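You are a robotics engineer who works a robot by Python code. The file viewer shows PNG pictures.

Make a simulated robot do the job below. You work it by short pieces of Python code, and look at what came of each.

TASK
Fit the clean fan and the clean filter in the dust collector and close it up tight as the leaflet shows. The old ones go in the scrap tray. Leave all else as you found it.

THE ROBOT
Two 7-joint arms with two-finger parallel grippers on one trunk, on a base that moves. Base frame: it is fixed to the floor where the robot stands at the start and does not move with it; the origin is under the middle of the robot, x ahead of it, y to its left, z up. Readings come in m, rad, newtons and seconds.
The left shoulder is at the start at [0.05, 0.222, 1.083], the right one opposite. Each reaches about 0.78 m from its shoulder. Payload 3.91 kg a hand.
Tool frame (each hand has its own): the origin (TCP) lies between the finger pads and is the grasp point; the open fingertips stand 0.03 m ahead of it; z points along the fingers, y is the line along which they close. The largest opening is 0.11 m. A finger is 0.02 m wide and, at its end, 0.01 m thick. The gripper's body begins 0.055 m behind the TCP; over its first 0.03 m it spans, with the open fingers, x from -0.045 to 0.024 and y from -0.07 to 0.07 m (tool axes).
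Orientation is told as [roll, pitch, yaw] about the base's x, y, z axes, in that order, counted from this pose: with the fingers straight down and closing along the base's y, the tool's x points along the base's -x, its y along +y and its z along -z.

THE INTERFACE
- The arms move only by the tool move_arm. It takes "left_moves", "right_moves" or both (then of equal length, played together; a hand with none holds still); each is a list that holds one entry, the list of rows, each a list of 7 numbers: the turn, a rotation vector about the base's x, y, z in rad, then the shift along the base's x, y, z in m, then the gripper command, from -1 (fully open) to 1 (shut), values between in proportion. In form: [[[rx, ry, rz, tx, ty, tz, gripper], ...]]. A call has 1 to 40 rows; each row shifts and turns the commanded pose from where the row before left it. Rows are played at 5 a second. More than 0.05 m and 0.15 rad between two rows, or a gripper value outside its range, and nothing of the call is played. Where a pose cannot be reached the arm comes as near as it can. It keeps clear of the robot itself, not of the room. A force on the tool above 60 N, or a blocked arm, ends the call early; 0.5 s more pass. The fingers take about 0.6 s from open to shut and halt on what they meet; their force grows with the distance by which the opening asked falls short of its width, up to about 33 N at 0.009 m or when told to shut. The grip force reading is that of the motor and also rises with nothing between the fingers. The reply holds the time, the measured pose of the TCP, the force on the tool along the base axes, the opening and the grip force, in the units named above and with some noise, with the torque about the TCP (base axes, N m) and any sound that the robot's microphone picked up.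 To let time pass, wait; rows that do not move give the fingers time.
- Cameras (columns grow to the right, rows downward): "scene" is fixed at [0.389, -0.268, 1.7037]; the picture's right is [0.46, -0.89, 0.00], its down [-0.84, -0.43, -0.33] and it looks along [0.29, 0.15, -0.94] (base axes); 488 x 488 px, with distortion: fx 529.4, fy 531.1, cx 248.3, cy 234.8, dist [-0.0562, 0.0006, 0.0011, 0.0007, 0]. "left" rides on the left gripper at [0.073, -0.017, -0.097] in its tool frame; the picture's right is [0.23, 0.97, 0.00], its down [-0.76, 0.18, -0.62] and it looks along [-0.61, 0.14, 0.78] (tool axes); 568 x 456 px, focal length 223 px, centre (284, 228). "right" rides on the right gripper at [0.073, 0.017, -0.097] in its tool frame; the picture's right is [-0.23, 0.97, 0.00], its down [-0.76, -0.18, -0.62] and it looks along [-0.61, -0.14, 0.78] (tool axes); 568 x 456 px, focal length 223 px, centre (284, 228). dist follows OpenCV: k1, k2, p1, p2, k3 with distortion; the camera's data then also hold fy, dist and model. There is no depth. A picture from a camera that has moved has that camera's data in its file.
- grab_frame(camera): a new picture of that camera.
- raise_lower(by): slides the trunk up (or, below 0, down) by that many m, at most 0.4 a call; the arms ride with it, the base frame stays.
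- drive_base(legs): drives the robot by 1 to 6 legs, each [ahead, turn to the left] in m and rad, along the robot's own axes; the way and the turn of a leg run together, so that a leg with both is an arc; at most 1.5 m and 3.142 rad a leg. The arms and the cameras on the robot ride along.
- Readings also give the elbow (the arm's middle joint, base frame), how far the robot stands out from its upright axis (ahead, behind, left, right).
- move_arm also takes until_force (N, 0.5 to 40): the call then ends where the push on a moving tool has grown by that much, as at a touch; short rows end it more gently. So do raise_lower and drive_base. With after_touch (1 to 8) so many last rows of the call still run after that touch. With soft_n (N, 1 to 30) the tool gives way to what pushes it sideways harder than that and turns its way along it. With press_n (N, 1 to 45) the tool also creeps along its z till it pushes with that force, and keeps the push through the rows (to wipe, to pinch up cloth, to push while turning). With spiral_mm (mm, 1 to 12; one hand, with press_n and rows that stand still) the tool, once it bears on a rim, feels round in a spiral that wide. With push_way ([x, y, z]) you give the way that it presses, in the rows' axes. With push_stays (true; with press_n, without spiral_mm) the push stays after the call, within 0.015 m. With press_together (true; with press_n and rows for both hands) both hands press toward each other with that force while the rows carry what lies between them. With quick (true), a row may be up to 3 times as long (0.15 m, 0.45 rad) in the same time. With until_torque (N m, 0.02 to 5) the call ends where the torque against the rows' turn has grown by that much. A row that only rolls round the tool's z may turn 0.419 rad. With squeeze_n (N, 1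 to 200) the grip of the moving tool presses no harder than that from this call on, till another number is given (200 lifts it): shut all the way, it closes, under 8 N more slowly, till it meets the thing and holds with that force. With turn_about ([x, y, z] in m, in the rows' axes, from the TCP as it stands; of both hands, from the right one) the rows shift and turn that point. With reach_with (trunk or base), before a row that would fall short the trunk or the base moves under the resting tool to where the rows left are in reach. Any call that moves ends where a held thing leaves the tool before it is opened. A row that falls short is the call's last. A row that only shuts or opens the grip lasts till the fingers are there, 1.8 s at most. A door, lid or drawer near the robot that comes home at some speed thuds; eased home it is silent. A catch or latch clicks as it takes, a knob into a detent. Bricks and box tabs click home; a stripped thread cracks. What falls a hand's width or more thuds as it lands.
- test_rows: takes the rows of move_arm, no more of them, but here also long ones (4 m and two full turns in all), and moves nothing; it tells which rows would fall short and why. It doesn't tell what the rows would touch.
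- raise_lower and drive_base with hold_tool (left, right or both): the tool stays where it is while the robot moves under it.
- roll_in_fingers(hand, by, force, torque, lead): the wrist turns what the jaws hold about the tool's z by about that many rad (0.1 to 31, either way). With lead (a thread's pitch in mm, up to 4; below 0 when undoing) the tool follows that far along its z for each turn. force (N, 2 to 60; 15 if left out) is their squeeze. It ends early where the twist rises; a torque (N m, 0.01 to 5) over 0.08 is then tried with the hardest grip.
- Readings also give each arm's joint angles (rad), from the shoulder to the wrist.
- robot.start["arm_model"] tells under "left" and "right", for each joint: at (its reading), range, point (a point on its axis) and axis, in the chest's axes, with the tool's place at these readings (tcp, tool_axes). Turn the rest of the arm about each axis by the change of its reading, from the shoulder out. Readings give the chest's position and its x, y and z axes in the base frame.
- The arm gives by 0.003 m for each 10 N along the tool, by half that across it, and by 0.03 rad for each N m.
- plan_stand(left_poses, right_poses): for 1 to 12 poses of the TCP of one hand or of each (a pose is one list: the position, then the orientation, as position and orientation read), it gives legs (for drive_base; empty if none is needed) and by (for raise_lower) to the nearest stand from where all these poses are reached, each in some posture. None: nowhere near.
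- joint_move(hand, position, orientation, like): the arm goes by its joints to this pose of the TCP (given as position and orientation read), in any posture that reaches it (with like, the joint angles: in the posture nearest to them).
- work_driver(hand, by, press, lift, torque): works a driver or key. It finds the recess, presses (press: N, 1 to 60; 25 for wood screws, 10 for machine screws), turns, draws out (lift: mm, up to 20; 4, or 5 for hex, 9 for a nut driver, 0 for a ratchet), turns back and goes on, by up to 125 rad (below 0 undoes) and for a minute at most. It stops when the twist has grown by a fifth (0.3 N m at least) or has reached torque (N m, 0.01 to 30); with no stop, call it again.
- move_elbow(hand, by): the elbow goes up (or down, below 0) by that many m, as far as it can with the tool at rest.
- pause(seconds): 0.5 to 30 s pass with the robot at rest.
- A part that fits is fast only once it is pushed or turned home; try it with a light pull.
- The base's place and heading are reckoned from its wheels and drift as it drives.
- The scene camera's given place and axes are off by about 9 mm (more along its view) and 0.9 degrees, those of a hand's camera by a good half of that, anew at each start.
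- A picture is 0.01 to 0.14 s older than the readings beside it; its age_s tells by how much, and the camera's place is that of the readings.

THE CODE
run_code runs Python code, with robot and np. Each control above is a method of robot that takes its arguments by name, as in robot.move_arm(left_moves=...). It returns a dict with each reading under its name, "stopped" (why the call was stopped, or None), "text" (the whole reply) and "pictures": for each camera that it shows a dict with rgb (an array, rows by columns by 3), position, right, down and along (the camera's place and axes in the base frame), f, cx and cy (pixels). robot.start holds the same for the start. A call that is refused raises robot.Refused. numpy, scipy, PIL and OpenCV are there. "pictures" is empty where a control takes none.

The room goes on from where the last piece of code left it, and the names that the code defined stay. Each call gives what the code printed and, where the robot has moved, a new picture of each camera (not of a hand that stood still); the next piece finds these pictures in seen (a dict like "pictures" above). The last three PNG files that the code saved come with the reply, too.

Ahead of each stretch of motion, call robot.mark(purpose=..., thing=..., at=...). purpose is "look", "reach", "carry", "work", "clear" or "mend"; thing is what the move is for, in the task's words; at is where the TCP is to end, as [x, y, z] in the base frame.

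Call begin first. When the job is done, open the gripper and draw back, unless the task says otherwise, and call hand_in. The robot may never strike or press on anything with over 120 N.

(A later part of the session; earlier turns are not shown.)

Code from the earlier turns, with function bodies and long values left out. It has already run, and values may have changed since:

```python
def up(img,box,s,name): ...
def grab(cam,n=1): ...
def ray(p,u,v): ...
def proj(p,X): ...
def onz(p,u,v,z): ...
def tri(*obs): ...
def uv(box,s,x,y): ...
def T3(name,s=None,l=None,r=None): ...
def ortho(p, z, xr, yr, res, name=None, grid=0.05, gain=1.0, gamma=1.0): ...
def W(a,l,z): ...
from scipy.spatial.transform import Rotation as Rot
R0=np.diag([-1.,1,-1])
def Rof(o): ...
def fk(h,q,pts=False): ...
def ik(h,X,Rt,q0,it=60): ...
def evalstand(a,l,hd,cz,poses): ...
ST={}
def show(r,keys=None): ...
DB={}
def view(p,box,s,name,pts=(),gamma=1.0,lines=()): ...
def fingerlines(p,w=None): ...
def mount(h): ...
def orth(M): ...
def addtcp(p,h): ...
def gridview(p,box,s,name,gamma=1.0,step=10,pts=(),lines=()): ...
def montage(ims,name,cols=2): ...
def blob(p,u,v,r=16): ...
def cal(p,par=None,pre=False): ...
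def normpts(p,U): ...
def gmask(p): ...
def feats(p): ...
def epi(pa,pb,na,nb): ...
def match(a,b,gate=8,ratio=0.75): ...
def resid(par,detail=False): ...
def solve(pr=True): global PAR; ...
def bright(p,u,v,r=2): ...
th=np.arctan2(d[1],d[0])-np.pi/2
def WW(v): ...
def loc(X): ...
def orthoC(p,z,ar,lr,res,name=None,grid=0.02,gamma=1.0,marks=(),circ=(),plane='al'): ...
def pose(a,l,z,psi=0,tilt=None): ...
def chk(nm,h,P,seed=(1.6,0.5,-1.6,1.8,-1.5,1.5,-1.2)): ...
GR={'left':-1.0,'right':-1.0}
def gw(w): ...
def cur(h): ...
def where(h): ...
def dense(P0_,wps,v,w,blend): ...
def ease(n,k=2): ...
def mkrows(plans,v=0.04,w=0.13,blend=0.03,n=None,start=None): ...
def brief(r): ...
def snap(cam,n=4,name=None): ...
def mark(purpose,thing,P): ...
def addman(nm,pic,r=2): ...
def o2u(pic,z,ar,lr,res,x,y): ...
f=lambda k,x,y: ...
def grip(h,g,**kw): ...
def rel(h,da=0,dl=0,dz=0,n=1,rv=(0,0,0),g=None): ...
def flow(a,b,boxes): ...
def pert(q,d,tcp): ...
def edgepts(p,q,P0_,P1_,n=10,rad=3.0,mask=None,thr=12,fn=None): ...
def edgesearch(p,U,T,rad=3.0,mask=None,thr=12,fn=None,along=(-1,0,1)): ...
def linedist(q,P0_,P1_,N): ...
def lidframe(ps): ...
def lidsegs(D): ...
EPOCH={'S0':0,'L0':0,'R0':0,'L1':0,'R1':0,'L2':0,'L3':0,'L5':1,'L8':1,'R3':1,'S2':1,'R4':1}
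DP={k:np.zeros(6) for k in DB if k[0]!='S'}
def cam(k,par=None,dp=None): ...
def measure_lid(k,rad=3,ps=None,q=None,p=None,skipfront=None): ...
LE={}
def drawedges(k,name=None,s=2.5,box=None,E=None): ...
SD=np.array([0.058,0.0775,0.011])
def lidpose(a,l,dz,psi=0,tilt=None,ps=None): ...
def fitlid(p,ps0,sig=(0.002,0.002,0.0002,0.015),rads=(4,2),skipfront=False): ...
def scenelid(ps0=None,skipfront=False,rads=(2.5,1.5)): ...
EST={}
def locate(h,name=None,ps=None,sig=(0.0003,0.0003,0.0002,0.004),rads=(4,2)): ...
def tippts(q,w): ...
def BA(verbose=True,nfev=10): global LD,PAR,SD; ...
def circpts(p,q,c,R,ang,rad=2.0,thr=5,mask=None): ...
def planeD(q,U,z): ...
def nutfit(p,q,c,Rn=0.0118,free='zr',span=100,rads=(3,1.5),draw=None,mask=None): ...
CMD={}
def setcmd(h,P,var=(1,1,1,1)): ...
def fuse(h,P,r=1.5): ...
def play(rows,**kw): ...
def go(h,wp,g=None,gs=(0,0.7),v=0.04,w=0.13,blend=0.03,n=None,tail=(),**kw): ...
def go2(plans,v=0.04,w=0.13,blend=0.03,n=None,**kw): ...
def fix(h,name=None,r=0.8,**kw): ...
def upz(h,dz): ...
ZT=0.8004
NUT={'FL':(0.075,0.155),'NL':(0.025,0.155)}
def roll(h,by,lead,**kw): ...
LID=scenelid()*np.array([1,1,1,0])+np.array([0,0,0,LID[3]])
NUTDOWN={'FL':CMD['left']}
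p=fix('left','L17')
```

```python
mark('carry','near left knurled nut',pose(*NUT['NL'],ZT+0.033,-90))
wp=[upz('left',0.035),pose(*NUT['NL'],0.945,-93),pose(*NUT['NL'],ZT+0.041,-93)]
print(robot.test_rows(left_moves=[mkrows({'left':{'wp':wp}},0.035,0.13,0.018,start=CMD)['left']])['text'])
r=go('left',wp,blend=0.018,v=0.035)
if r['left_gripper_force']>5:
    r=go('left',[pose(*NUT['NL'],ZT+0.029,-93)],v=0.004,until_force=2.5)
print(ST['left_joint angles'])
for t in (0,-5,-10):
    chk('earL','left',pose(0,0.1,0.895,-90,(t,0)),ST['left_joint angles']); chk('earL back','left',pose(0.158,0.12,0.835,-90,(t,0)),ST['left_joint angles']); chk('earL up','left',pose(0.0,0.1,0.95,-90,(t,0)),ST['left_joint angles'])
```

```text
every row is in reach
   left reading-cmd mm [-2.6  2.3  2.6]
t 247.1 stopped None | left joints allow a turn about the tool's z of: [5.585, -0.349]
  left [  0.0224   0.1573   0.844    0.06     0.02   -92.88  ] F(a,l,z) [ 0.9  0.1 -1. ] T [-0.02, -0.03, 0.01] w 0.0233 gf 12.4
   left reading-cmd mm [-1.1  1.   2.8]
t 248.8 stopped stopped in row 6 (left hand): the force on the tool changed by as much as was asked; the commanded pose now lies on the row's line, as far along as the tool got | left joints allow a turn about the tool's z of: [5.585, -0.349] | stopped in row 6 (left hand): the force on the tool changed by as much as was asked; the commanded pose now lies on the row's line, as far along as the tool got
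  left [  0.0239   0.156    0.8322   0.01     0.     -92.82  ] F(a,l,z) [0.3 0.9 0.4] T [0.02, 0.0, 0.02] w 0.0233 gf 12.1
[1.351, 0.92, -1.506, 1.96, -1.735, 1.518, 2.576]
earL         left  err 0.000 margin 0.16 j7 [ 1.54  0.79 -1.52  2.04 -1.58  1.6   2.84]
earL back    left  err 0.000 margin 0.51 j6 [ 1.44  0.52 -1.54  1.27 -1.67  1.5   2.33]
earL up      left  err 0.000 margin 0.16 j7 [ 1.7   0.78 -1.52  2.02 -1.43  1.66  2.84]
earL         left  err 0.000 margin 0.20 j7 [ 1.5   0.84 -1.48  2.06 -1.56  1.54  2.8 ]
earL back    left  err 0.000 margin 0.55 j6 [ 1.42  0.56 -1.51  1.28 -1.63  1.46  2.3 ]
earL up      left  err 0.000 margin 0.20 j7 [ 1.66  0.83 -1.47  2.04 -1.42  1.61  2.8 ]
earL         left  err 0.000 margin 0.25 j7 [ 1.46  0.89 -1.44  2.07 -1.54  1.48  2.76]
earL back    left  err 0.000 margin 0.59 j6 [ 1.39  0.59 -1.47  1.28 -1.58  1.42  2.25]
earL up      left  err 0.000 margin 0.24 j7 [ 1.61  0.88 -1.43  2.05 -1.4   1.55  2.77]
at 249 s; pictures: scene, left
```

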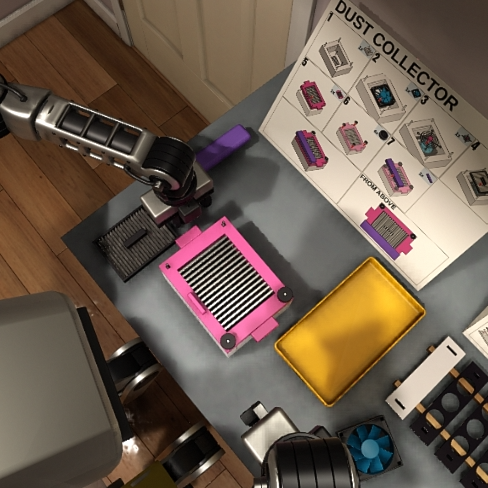

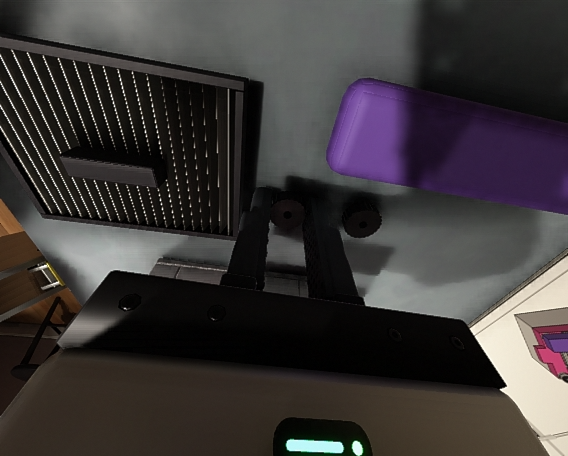

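```python
NUTDOWN['NL']=CMD['left']
mark('clear','near left knurled nut',lidpose(0,0.105,0.075,-90))
r=grip('left',gw(0.036)); snap('left',4,'nNL')
r=go('left',[pose(*NUT['NL'],0.945,-93),lidpose(0,0.105,0.075,-90)],g=gw(0.058),gs=(0.4,1),blend=0.025,v=0.04)
PR=lidpose(-SD[0],-SD[1],0.075,-120)
q1=chk('NR','right',PR,(1.6,0.5,-1.6,1.8,-1.5,1.5,0))
q0=np.array(ST['right_joint angles']); Rb=np.array(ST['chest axes']).T; B=np.array(ST['chest position'])
for t in np.linspace(0,1,11):
    x,R,Pj,_=fk('right',q0+(q1-q0)*t,True); print(loc(B+Rb@x).round(3),'toolz',(R[:,2]).round(2),'elbow',loc(B+Rb@Pj[3]).round(2))
```

```text
t 249.4 stopped None | left_mean force: [-0.39, -0.03, -0.15] | right_mean force: [0.06, 0.19, -0.23] | left joints allow a turn about the tool's z of: [5.585, -0.349]
  left [  0.0237   0.156    0.8329  -0.09     0.1    -92.74  ] F(a,l,z) [ 0.8 -0.3  0. ] T [0.02, 0.0, -0.04] w 0.0364 gf 0.2
   left reading-cmd mm [ 0.8 -0.6  0.1]
t 251.6 stopped None | left joints allow a turn about the tool's z of: [5.76, -0.175]
  left [ -0.0001   0.1039   0.9583   0.09     0.17   -90.13  ] F(a,l,z) [-0.6 -0.6 -0.5] T [-0.01, 0.0, 0.01] w 0.0575 gf 0.1
NR           right err 0.000 margin 0.47 j6 [ 1.82  0.39 -1.59  2.02 -1.33  1.54  0.57]
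[-0.104 -0.242  1.082] toolz [ 0.  0. -1.] elbow [-0.28 -0.47  1.29]
[-0.092 -0.293  1.091] toolz [ 0.08  0.13 -0.99] elbow [-0.32 -0.51  1.25]
[-0.085 -0.33   1.083] toolz [ 0.14  0.28 -0.95] elbow [-0.34 -0.54  1.2 ]
[-0.076 -0.343  1.064] toolz [ 0.16  0.42 -0.89] elbow [-0.34 -0.56  1.14]
[-0.063 -0.331  1.041] toolz [ 0.14  0.54 -0.83] elbow [-0.32 -0.57  1.09]
[-0.047 -0.296  1.022] toolz [ 0.07  0.62 -0.78] elbow [-0.28 -0.56  1.05]
[-0.037 -0.244  1.01 ] toolz [-0.03  0.64 -0.76] elbow [-0.22 -0.54  1.03]
[-0.036 -0.185  1.002] toolz [-0.12  0.59 -0.8 ] elbow [-0.17 -0.51  1.03]
[-0.044 -0.132  0.993] toolz [-0.17  0.46 -0.87] elbow [-0.12 -0.47  1.06]
[-0.055 -0.094  0.977] toolz [-0.13  0.25 -0.96] elbow [-0.08 -0.42  1.1 ]
[-0.058 -0.077  0.958] toolz [-0. -0. -1.] elbow [-0.06 -0.37  1.15]
at 252 s; pictures: scene, left
```

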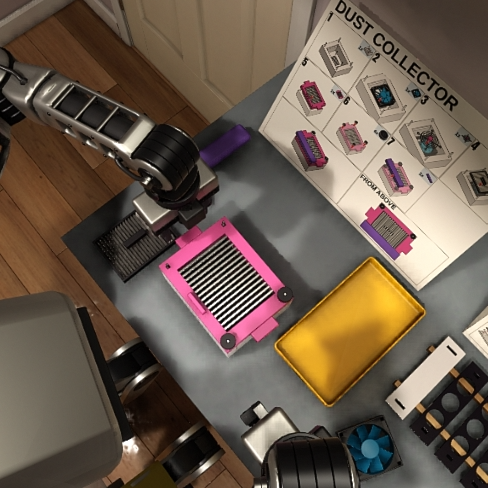

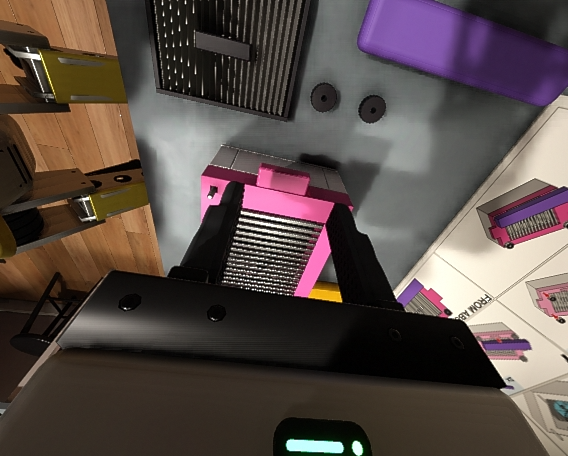

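```python
def oriof(R): return [float(x) for x in Rot.from_matrix(R@R0.T).as_euler('xyz')]
mark('reach','near right knurled nut',lidpose(-SD[0],-SD[1],0.032,-120))
r=robot.joint_move(hand='right',position=[float(x) for x in PR[0]],orientation=oriof(PR[1]),like=[float(x) for x in q1]); r['_h']=('right',); brief(r); print(r['right_joint angles'],r['chest position'])
setcmd('right',PR,(0.6,0.6,0.6,0.6)); print(fuse('right',cur('right'),2))
p=fix('right','R5'); EPOCH['R5']=1; LE['R5']=measure_lid('R5',2); drawedges('R5','a.png')
```

```text
Traceback (most recent call last):
  File "code44", line 4, in <module>
    r=robot.joint_move(hand='right',position=[float(x) for x in PR[0]],orientation=oriof(PR[1]),like=[float(x) for x in q1]); r['_h']=('right',); brief(r); print(r['right_joint angles'],r['chest position'])
Refused: it found no way there; nothing moved
at 252 s; pictures: scene
```

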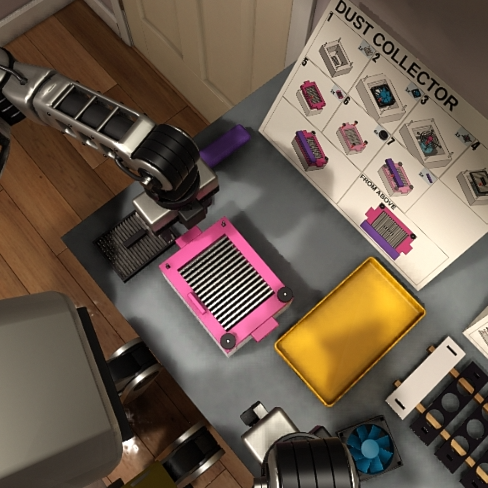

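```python
for P in (PR,lidpose(SD[0],-SD[1],0.06,-120),lidpose(-SD[0],-SD[1],0.075,-45),lidpose(0,0,0.0,-90)):
    rows=mkrows({'right':{'wp':[P]}},start=CMD); print(len(rows['right']),robot.test_rows(right_moves=[rows['right']])['text'])
```

```text
19 right hand would fall short: row 13, 14, 15, 16, 17, 18, 19 (row 13: joint 1, 2 at its end (1 is at the shoulder); short by 0.006 m and 0.052 rad; another posture of the arm reaches the last pose; with reach_with the robot looks for a place from which the rows are in reach)
19 right hand would fall short: row 12, 13, 14, 15, 16, 17, 18, 19 (row 12: joint 1, 2 at its end (1 is at the shoulder); short by 0.014 m and 0.105 rad; another posture of the arm reaches the last pose; with reach_with the robot looks for a place from which the rows are in reach)
8 right hand would fall short: row 6, 7, 8 (row 6: joint 1, 2 at its end (1 is at the shoulder); short by 0.031 m and 0.105 rad; another posture of the arm reaches the last pose; with reach_with the robot looks for a place from which the rows are in reach)
14 right hand would fall short: row 7, 8, 9, 10, 11, 12, 13, 14 (row 7: joint 1, 2 at its end (1 is at the shoulder); short by 0.014 m and 0.07 rad; another posture of the arm reaches the last pose; with reach_with the robot looks for a place from which the rows are in reach)
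at 252 s; pictures: scene
```

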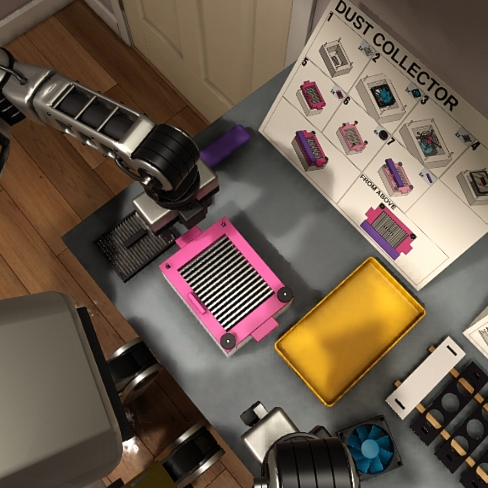

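```python
done=False
for P in (lidpose(-SD[0],-SD[1],0.12,-120),lidpose(-SD[0],-0.11,0.14,-110),lidpose(-SD[0],-0.13,0.16,-90),lidpose(-SD[0],-0.15,0.17,-45)):
    q1=chk('NR','right',P,(1.6,0.5,-1.6,1.8,-1.5,1.5,0))
    try:
        r=robot.joint_move(hand='right',position=[float(x) for x in P[0]],orientation=oriof(P[1]),like=[float(x) for x in q1]); done=True; break
    except robot.Refused as e: print('refused',e)
if done:
    r['_h']=('right',); brief(r); print(r['right_joint angles'],r['chest position'])
    setcmd('right',P,(0.6,0.6,0.6,0.6)); print(fuse('right',cur('right'),2))
    p=fix('right','R5'); EPOCH['R5']=1; LE['R5']=measure_lid('R5',2); drawedges('R5','a.png')
```

```text
NR           right err 0.000 margin 0.41 j6 [ 1.92  0.38 -1.54  1.97 -1.21  1.59  0.54]
refused it found no way there; nothing moved
NR           right err 0.000 margin 0.37 j6 [ 1.96  0.5  -1.52  2.02 -1.15  1.64  0.31]
refused it found no way there; nothing moved
NR           right err 0.000 margin 0.33 j6 [ 2.    0.56 -1.49  2.02 -1.11  1.68 -0.09]
refused it found no way there; nothing moved
NR           right err 0.000 margin 0.27 j6 [ 1.99  0.62 -1.45  2.03 -1.1   1.74 -0.9 ]
t 257.8 stopped None | 
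  right [ -0.0577  -0.1511   1.0536  -0.01    -0.08   -45.14  ] F(a,l,z) [0.4 0.3 0.3] T [-0.01, 0.02, -0.01] w 0.1102 gf 0.1
[1.943, 0.618, -1.396, 2.035, -1.119, 1.77, -0.874] [0.1852, -0.0391, 1.0815]
[ 0.00003593 -0.00068236  0.00042137]
right in lid frame mm [ -56.3 -151.2  169.9] [  0.    -0.11 -45.27] fit (8, 96, 0.35) [ 0.2 -0.8 -0.5 -0.4 -0.4 -1.  -0.1  0.1  0.   2. ]
   vision-cmd mm [ 0.5 -1.1 -0.2]
at 258 s; pictures: scene, right, a.png
```

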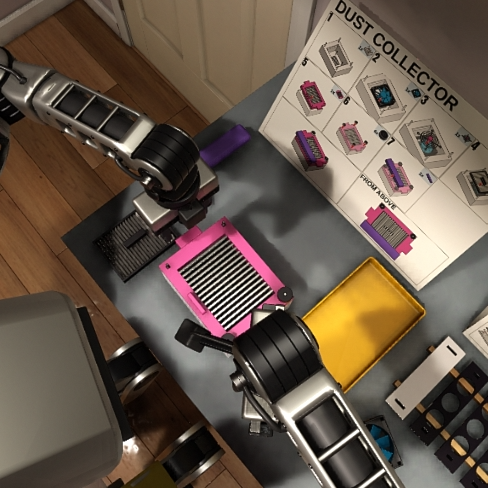

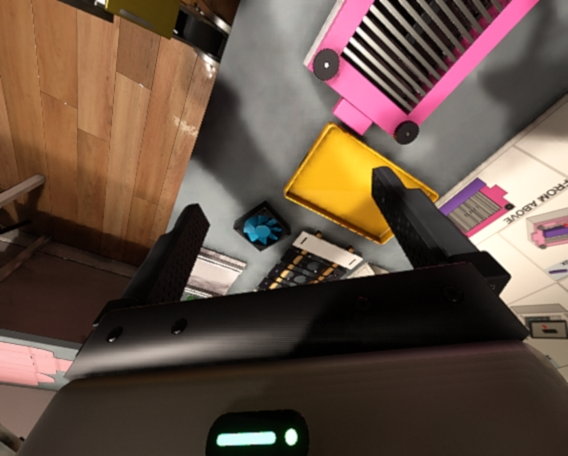

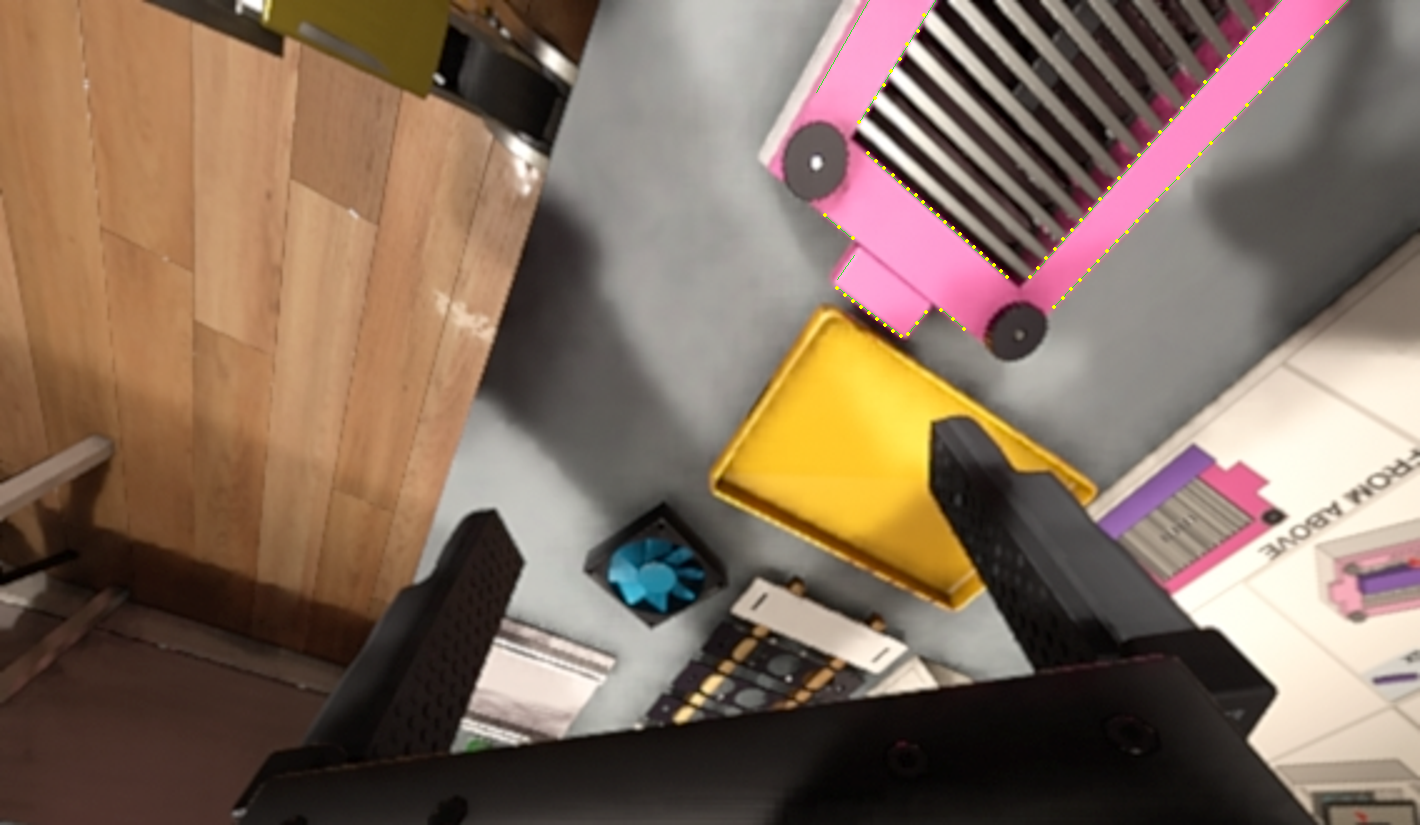

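```python
r=go('right',[lidpose(-SD[0],-SD[1]-0.005,0.085,-112),lidpose(-SD[0],-SD[1],0.046,-120)],g=gw(0.036),v=0.035,w=0.145)
p=fix('right','R6'); EPOCH['R6']=1; LE['R6']=measure_lid('R6',2)
D=[]; c,Rn,n,sd=nutfit(p,p['q'],lidframe(LID)((-SD[0],-SD[1],0.0122)),free='xr',draw=D); print('nut',loc(c)-LID[:3],Rn)
montage([drawedges('R6',s=1.6),D[0]],'a.png')
```

```text
right reading-cmd mm [-0.1  0.4 -0.7]
t 260.7 stopped None | right joints allow a turn about the tool's z of: [3.142, -3.491]
  right [  -0.0581   -0.077     0.9285    0.06      0.13   -120.08  ] F(a,l,z) [-0.8 -0.7 -0.5] T [-0.03, 0.02, -0.04] w 0.0362 gf 0.0
right in lid frame mm [-57.2 -77.7  46. ] [   0.13    0.05 -120.03] fit (8, 91, 0.25) [-0.6 -0.9  0.7 -1.7  0.4 -0.2  0.   0.1 -0.  -0.2]
   vision-cmd mm [-0.3 -0.9  0.1]
nut [-0.05608141 -0.0769788   0.0122    ] 0.011810895977013439
at 261 s; pictures: scene, right, a.png
```

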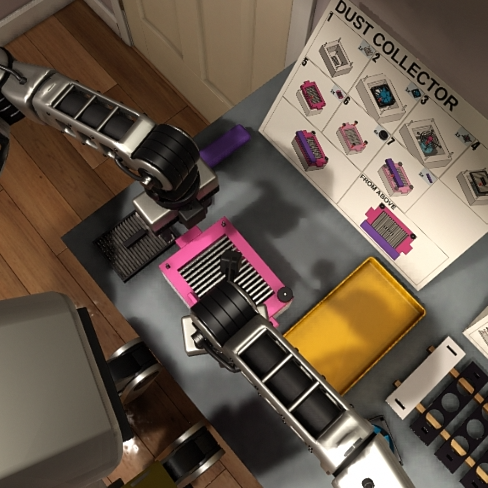

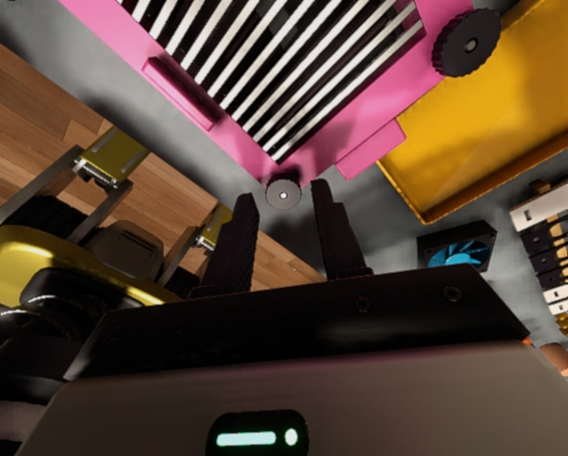

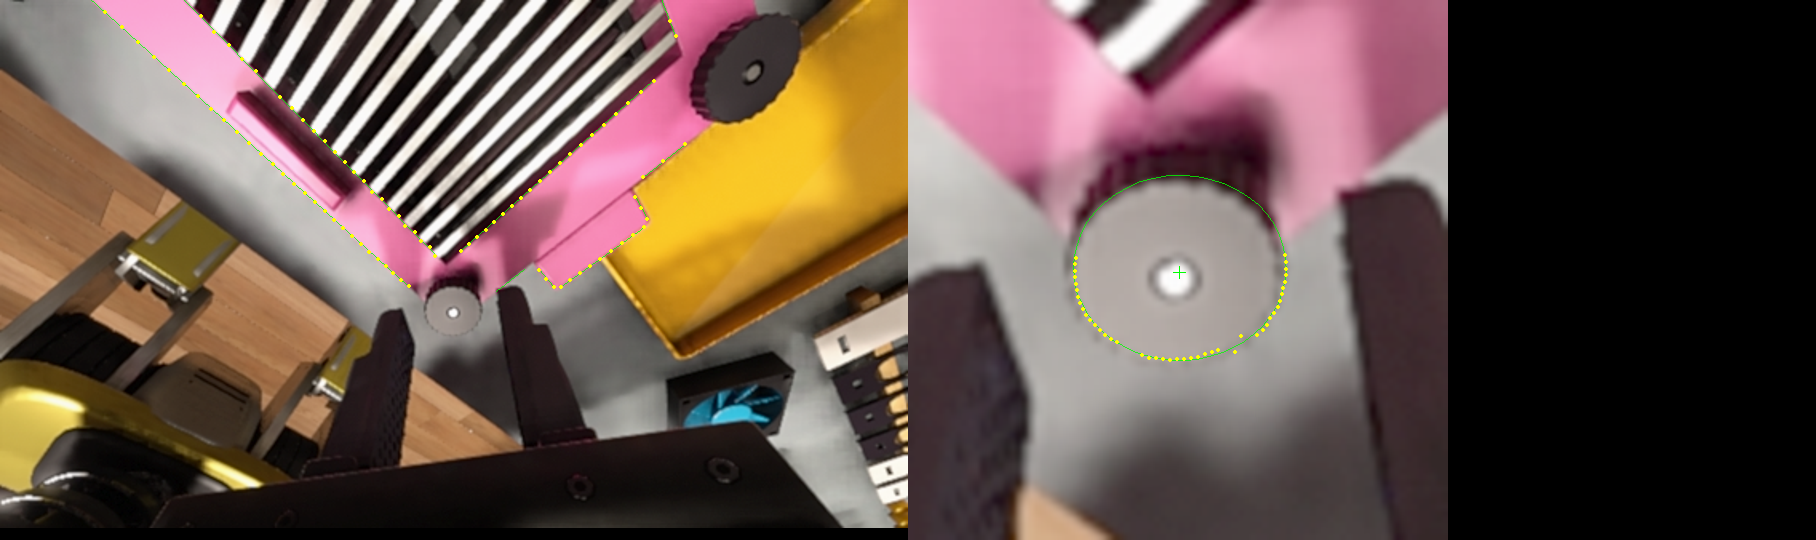

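```python
r=go('right',[lidpose(-SD[0],-SD[1],0.0323,-120)],v=0.007)
p=fix('right','R7'); EPOCH['R7']=1; LE['R7']=measure_lid('R7',2)
e=loc(EST['right'][0])-loc(lidpose(-SD[0],-SD[1],0.0323)[0]); print(e)
if np.linalg.norm(e[:2])<0.0013:
    mark('work','near right knurled nut',lidpose(-SD[0],-SD[1],0.04,50))
    r=roll('right',-31,-0.8,force=15,torque=0.4)
    scenelid(); p=fix('right','R8'); EPOCH['R8']=1; LE['R8']=measure_lid('R8',2)
    montage([view(DB[k]['q'],(220,130,350,260),6,None,gamma=0.6,pts=[DB[k]['tcp']+DP[k][:3]+DB[k]['Rt']@np.array([0,0,z]) for z in (0.02,0.03)]) for k in ('R7','R8')],'a.png')
```

```text
right reading-cmd mm [ 0.6 -1.1  0.1]
t 261.8 stopped None | right joints allow a turn about the tool's z of: [3.142, -3.491]
  right [  -0.0574   -0.0785    0.9155    0.07      0.11   -119.98  ] F(a,l,z) [ 0.5 -1.3  0.4] T [-0.03, 0.0, -0.02] w 0.0362 gf 0.1
right in lid frame mm [-56.3 -77.9  32.6] [   0.1    -0.03 -119.83] fit (6, 76, 0.26) [-0.1  0.2  0.2 -2.   1.7  0.4  0.  -0.  -0.  -1.4]
   vision-cmd mm [ 0.5 -1.   0.3]
[ 0.00054538 -0.00109434  0.00026375]
t 330.6 stopped None | left_mean force: [0.3, 0.1, 0.08] | right_mean force: [0.03, -0.14, -0.23] | fingers rolled: -18.85 | strokes: 7
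  right [-0.0574 -0.075   0.9172 -0.4     0.34   60.38  ] F(a,l,z) [ 0.1  0.9 -0.1] T [0.02, -0.04, 0.02] w 0.036 gf 0.1
scene lid [ -1.4  -0.6 883.2  -1. ] (8, 74, 0.09)
right in lid frame mm [-56.9 -75.8  34.5] [-0.46  0.36 60.61] fit (3, 9, 0.09) [-1.  -0.6  0.5 -0.9 -0.4  0.6  0.1  0.1 -0.  -2.6]
   vision-cmd mm [-0.3  0.8  0.5]
at 331 s; pictures: scene, right, a.png
```

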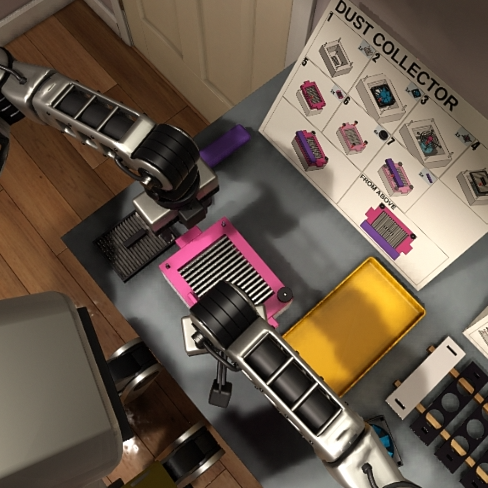

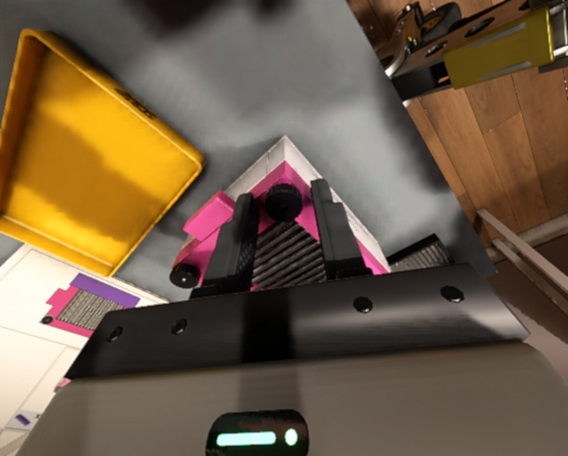

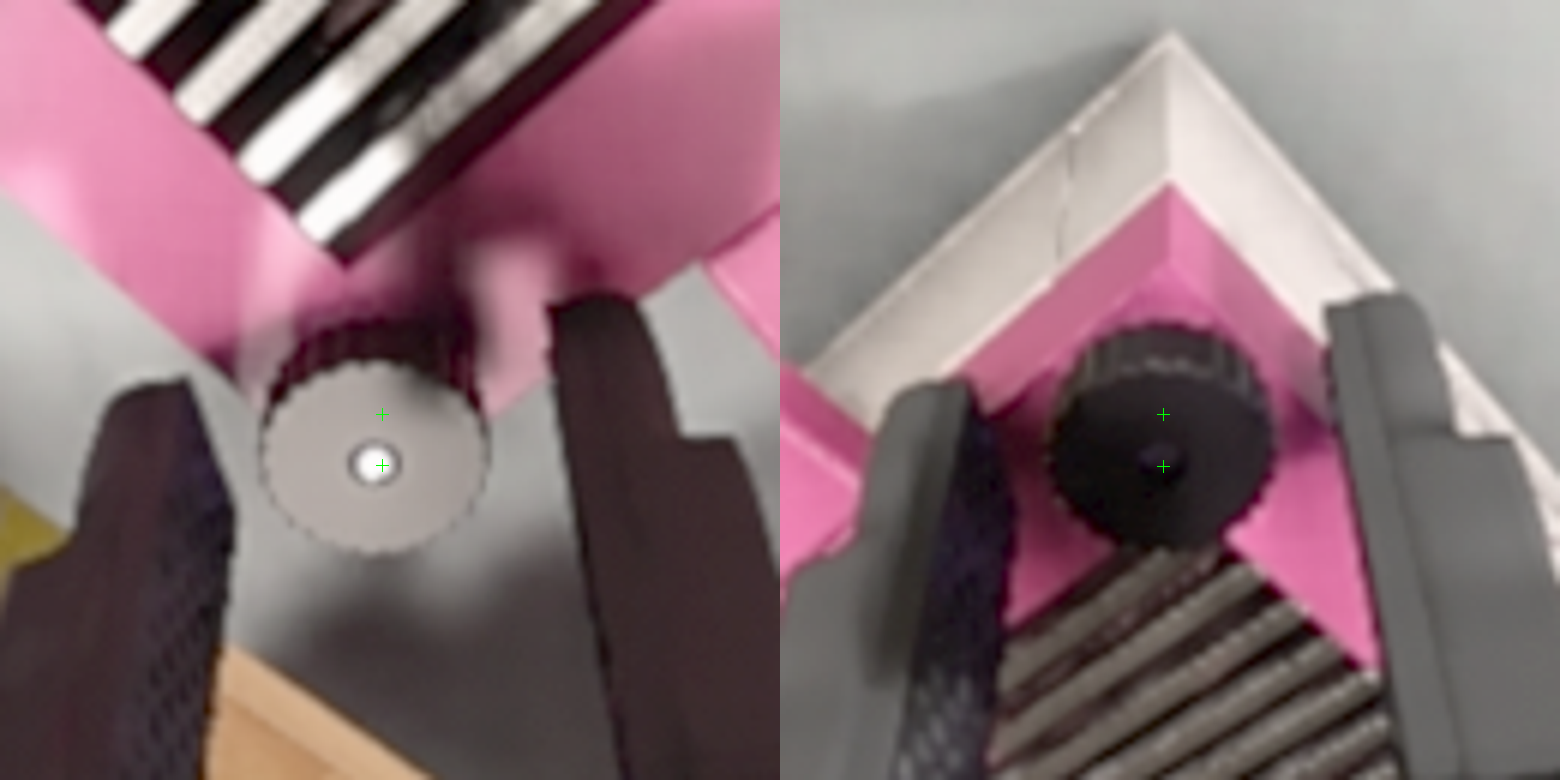

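```python
LE.pop('R8'); 
NUT['NR']=(-0.10,-0.172); NUT['FR']=(-0.045,-0.172)
def psi_of(h): return float(np.degrees(Rot.from_matrix(Rot.from_euler('z',-th).as_matrix()@CMD[h][1]@R0.T).as_euler('xyz')[2]))
r=roll('right',-14,-0.8,force=15)
p=snap('right',4,'R9'); view(cal(p),(220,130,350,260),6,'a.png',gamma=0.6)
if GR['right']==1.0 and r['stopped'] and 'come off' in r['stopped']:
    mark('carry','near right knurled nut',pose(*NUT['NR'],ZT+0.032,30))
    wp=[upz('right',0.035),pose(*NUT['NR'],0.945,30),pose(*NUT['NR'],ZT+0.041,30)]
    t=robot.test_rows(right_moves=[mkrows({'right':{'wp':wp}},0.035,0.13,0.018,start=CMD)['right']])['text']; print(t)
    if 'every row' in t:
        r=go('right',wp,blend=0.018,v=0.035)
        if r['right_gripper_force']>5:
            r=go('right',[pose(*NUT['NR'],ZT+0.029,30)],v=0.004,until_force=2.5)
```

```text
t 346.1 stopped it has come off its thread and is still held | fingers rolled: -3.142 | strokes: 2 | stopped: it has come off its thread and is still held
  right [-0.059  -0.0747  0.9237 -0.17    0.23   60.54  ] F(a,l,z) [-0.6 -1.   0. ] T [0.02, -0.01, 0.0] w 0.0218 gf 13.2
every row is in reach
   right reading-cmd mm [-0.2  0.  -1.3]
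t 348.7 stopped None | right joints allow a turn about the tool's z of: [5.061, -0.873]
  right [-0.1002 -0.172   0.8401 -0.01   -0.     29.99  ] F(a,l,z) [-0.1  0.1  0.5] T [-0.02, 0.01, 0.02] w 0.0214 gf 31.4
   right reading-cmd mm [-0.2 -0.3  3.2]
t 350.3 stopped stopped in row 5 (right hand): the force on the tool changed by as much as was asked; the commanded pose now lies on the row's line, as far along as the tool got | right joints allow a turn about the tool's z of: [5.236, -0.873] | stopped in row 5 (right hand): the force on the tool changed by as much as was asked; the commanded pose now lies on the row's line, as far along as the tool got
  right [-0.1002 -0.1723  0.8326 -0.03    0.07   30.    ] F(a,l,z) [-0.9  0.8 -0.7] T [-0.02, 0.02, 0.04] w 0.0214 gf 31.4
at 350 s; pictures: scene, right, a.png
```

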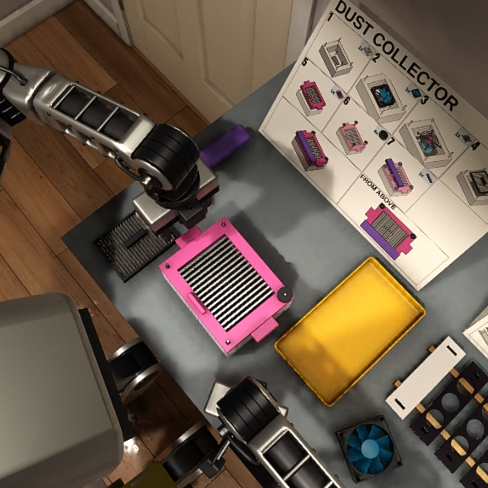

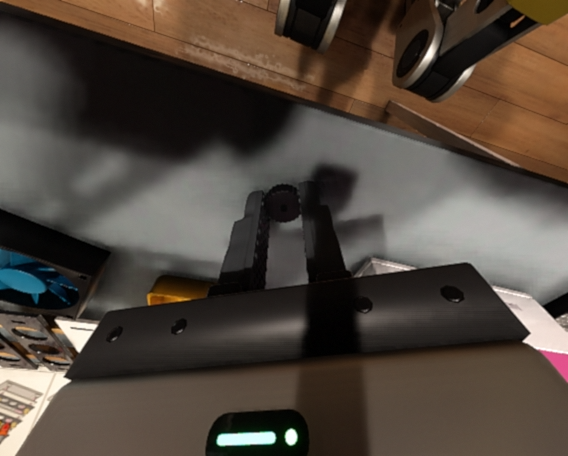

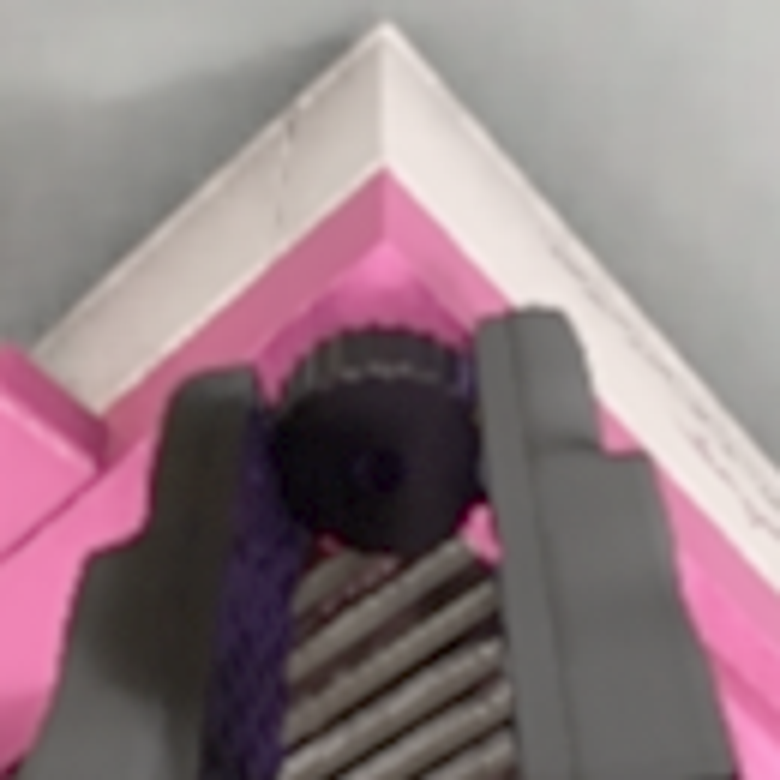

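```python
NUTDOWN['NR']=CMD['right']
mark('clear','near right knurled nut',pose(*NUT['NR'],0.9,30))
r=grip('right',gw(0.036),squeeze_n=15); snap('right',4,'nNR')
mark('reach','far right knurled nut',lidpose(SD[0],-SD[1],0.032,-135))
r=go('right',[pose(*NUT['NR'],0.88,30),pose(-0.085,-0.16,0.95,5),pose(-0.01,-0.12,0.965,-60),lidpose(SD[0],-SD[1],0.068,-125),lidpose(SD[0],-SD[1],0.046,-135)],blend=0.02,v=0.035,w=0.148)
LID[:2]=scenelid()[:2]
p=fix('right','R10')
r=go('right',[lidpose(SD[0],-SD[1],0.0323,-135)],v=0.007)
p=fix('right','R11')
view(p['q'],(220,130,350,260),6,'a.png',gamma=0.6,pts=[lidframe(LID)((SD[0],-SD[1],0.0122)),EST['right'][0]-[0,0,0.02]])
e=loc(EST['right'][0])-loc(lidpose(SD[0],-SD[1],0.0323)[0]); print(e)
if np.linalg.norm(e[:2])<0.0013 and r['right_contact_force'][2]<2:
    mark('work','far right knurled nut',lidpose(SD[0],-SD[1],0.04,45))
    r=roll('right',-31,-0.8,force=15,torque=0.4)
    if not r['stopped']: r=roll('right',-14,-0.8,force=15)
    scenelid(); p=snap('right',4,'R12'); view(cal(p),(220,130,350,260),6,'b.png',gamma=0.6)
```

```text
t 350.6 stopped None | left_mean force: [-0.15, 0.28, -0.05] | right_mean force: [0.16, -0.05, 0.26] | right joints allow a turn about the tool's z of: [5.236, -0.873]
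  right [-0.1002 -0.1723  0.8326 -0.03    0.07   30.01  ] F(a,l,z) [-0.8  0.1 -0.2] T [0.01, 0.04, 0.04] w 0.0362 gf 0.0
   right reading-cmd mm [ 0.6 -0.3 -1.4]
t 355.6 stopped None | right joints allow a turn about the tool's z of: [2.443, -3.491]
  right [   0.0565   -0.0777    0.9278    0.13     -0.24   -135.41  ] F(a,l,z) [-1.  -0.  -0.5] T [0.0, 0.0, 0.0] w 0.0362 gf 0.1
scene lid [ -1.3  -0.6 883.2   0.4] (8, 83, 0.12)
right in lid frame mm [ 56.7 -77.9  44.3] [   0.2    -0.3  -135.49] fit (8, 133, 0.21) [-1.  -0.2 -0.3 -1.6  0.7 -0.   0.1  0.1  0.   2.2]
   vision-cmd mm [-0.6 -1.1 -1. ]
   right reading-cmd mm [-0.5 -0.6 -0.6]
t 356.7 stopped None | right joints allow a turn about the tool's z of: [2.443, -3.491]
  right [   0.055    -0.0781    0.9149    0.1       0.45   -134.75  ] F(a,l,z) [ 0.5 -0.1 -0.2] T [-0.06, 0.03, 0.05] w 0.0362 gf 0.0
right in lid frame mm [ 56.1 -78.7  32.5] [   0.14    0.36 -134.9 ] fit (8, 129, 0.23) [-0.4 -0.9  0.7 -1.3  1.2 -0.5 -0.   0.1 -0.   3. ]
   vision-cmd mm [-0.7 -1.7  0.3]
[-0.00074516 -0.00181836  0.00015676]
at 357 s; pictures: scene, right, a.png
```

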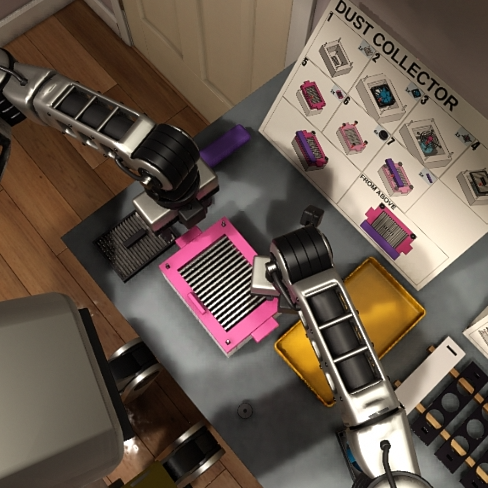

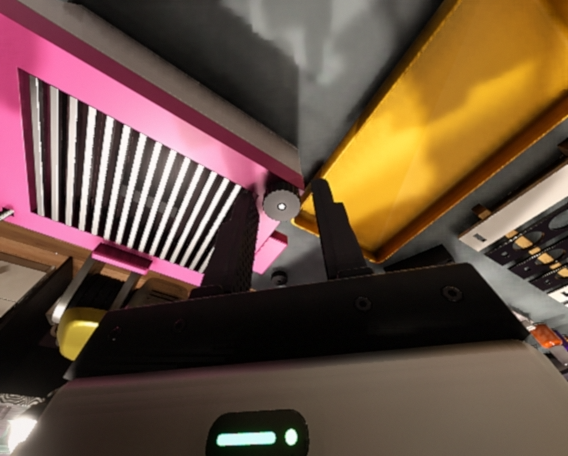

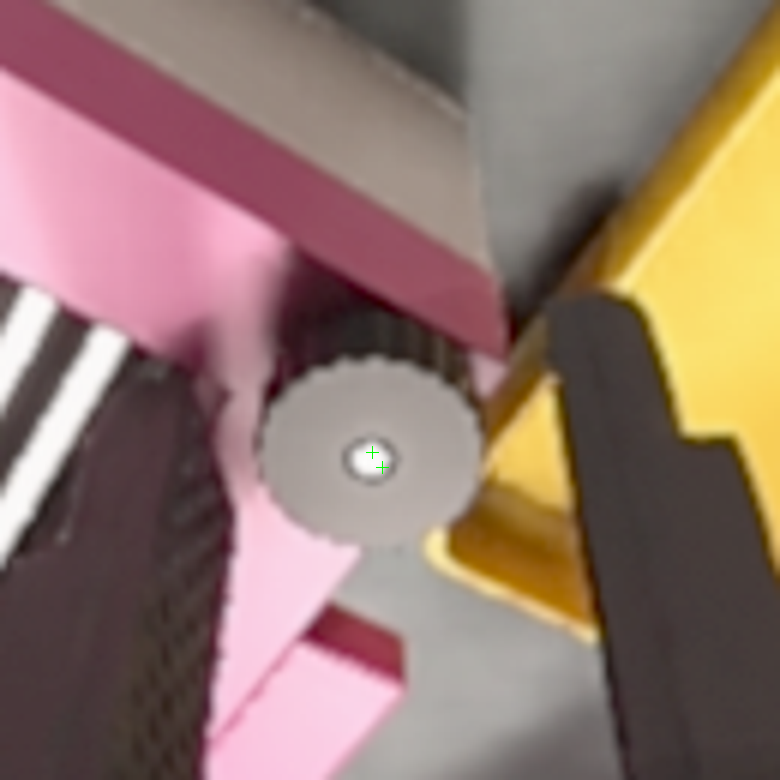

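```python
r=play({'right':rel('right',da=0.0003,dl=0.0011)})
mark('work','far right knurled nut',lidpose(SD[0],-SD[1],0.04,45))
r=roll('right',-31,-0.8,force=15,torque=0.4)
if not r['stopped']: r=roll('right',-14,-0.8,force=15)
scenelid(); p=snap('right',4,'R12'); view(cal(p),(220,130,350,260),6,'b.png',gamma=0.6)
```

```text
right reading-cmd mm [ 0.1  1.5 -0.7]
t 357.3 stopped None | right joints allow a turn about the tool's z of: [2.443, -3.491]
  right [   0.0557   -0.0754    0.9147    0.04      0.37   -134.74  ] F(a,l,z) [-0.4  0.2  0.1] T [-0.04, -0.02, -0.03] w 0.0362 gf 0.0
t 427.6 stopped None | left_mean force: [-0.12, -0.03, 0.03] | right_mean force: [-0.11, 0.36, 0.13] | fingers rolled: -18.85 | strokes: 7
  right [ 0.0558 -0.0765  0.9197  0.06    0.53   44.91  ] F(a,l,z) [-0.2 -0.1  0.1] T [-0.01, -0.01, 0.0] w 0.0371 gf 0.0
t 443.4 stopped it has come off its thread and is still held | fingers rolled: -3.142 | strokes: 2 | stopped: it has come off its thread and is still held
  right [ 0.0561 -0.0779  0.9218  0.22    0.65   45.31  ] F(a,l,z) [0.4 0.3 0.1] T [-0.01, -0.01, -0.02] w 0.023 gf 16.2
scene lid [ -1.1  -0.6 883.2   4.2] (7, 84, 0.11)
at 443 s; pictures: scene, right, b.png
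```

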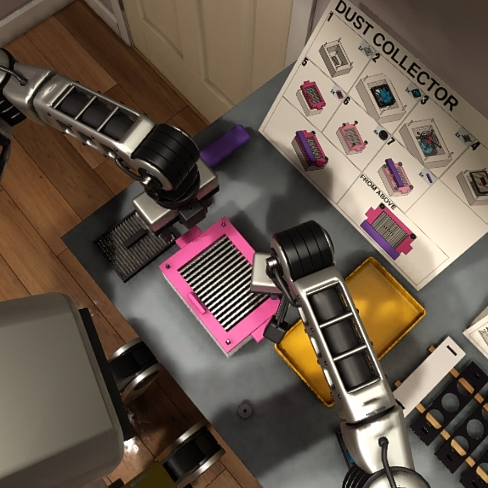

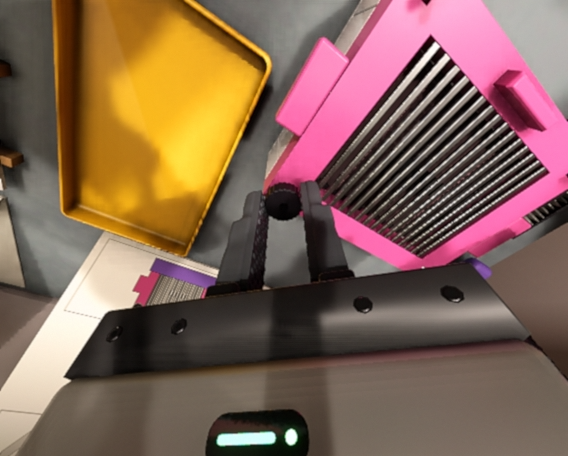

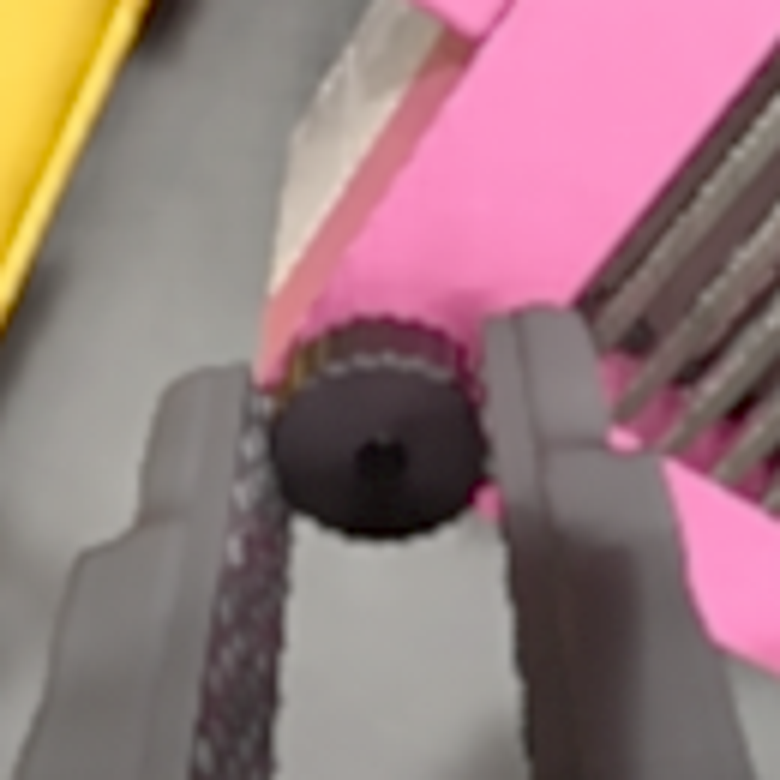

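```python
mark('carry','far right knurled nut',pose(*NUT['FR'],ZT+0.032,30))
r=go('right',[upz('right',0.035),pose(*NUT['FR'],0.945,30),pose(*NUT['FR'],ZT+0.041,30)],blend=0.018,v=0.035)
if r['right_gripper_force']>5:
    r=go('right',[pose(*NUT['FR'],ZT+0.029,30)],v=0.004,until_force=2.5)
    NUTDOWN['FR']=CMD['right']
    mark('clear','far right knurled nut',pose(*NUT['FR'],0.9,30))
    r=grip('right',gw(0.036)); snap('right',4,'nFR')
ps=scenelid(); p=locate('left','L18',ps=ps); S4=snap('scene',6,'S4')
montage([orthoC(DB['L17'],0.0878,(0.79,0.90),(-0.08,0.08),0.0002,plane='za',gamma=0.6,grid=0.01),orthoC(DB['L17'],0.1052,(0.79,0.90),(-0.08,0.08),0.0002,plane='za',gamma=0.6,grid=0.01),orthoC(DB['L13'],0.0878,(0.79,0.90),(-0.08,0.08),0.0002,plane='za',gamma=0.6,grid=0.01),orthoC(DB['L13'],0.1052,(0.79,0.90),(-0.08,0.08),0.0002,plane='za',gamma=0.6,grid=0.01)],'a.png')
```

```text
right reading-cmd mm [0.  1.9 1.6]
t 445.7 stopped None | right joints allow a turn about the tool's z of: [5.236, -0.698]
  right [-0.045  -0.1701  0.843   0.12    0.03   30.18  ] F(a,l,z) [0.3 0.7 0.5] T [-0.01, 0.01, -0.01] w 0.023 gf 16.0
   right reading-cmd mm [0.6 0.3 4. ]
t 447.4 stopped stopped in row 6 (right hand): the force on the tool changed by as much as was asked; the commanded pose now lies on the row's line, as far along as the tool got | right joints allow a turn about the tool's z of: [5.411, -0.698] | stopped in row 6 (right hand): the force on the tool changed by as much as was asked; the commanded pose now lies on the row's line, as far along as the tool got
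  right [-0.0444 -0.1717  0.8334  0.13    0.29   30.13  ] F(a,l,z) [-0.8  0.1  0.6] T [0.02, -0.01, 0.0] w 0.023 gf 16.4
t 447.9 stopped None | left_mean force: [-0.09, 0.01, 0.1] | right_mean force: [-0.14, 0.13, -0.07] | right joints allow a turn about the tool's z of: [5.411, -0.698]
  right [-0.0436 -0.1709  0.8332  0.16    0.11   30.01  ] F(a,l,z) [0.2 0.8 0.5] T [0.0, -0.01, -0.02] w 0.0365 gf 0.0
scene lid [ -1.2  -0.6 883.2   3. ] (8, 95, 0.09)
left in lid frame mm [  2.6 103.5  74.2] [  0.04   0.13 -90.37] fit (6, 42, 0.19) [ 0.3 -1.5 -0.6 -0.3  0.5  0.1 -0.1  0.1  0.   1.5]
at 448 s; pictures: scene, right, a.png
```

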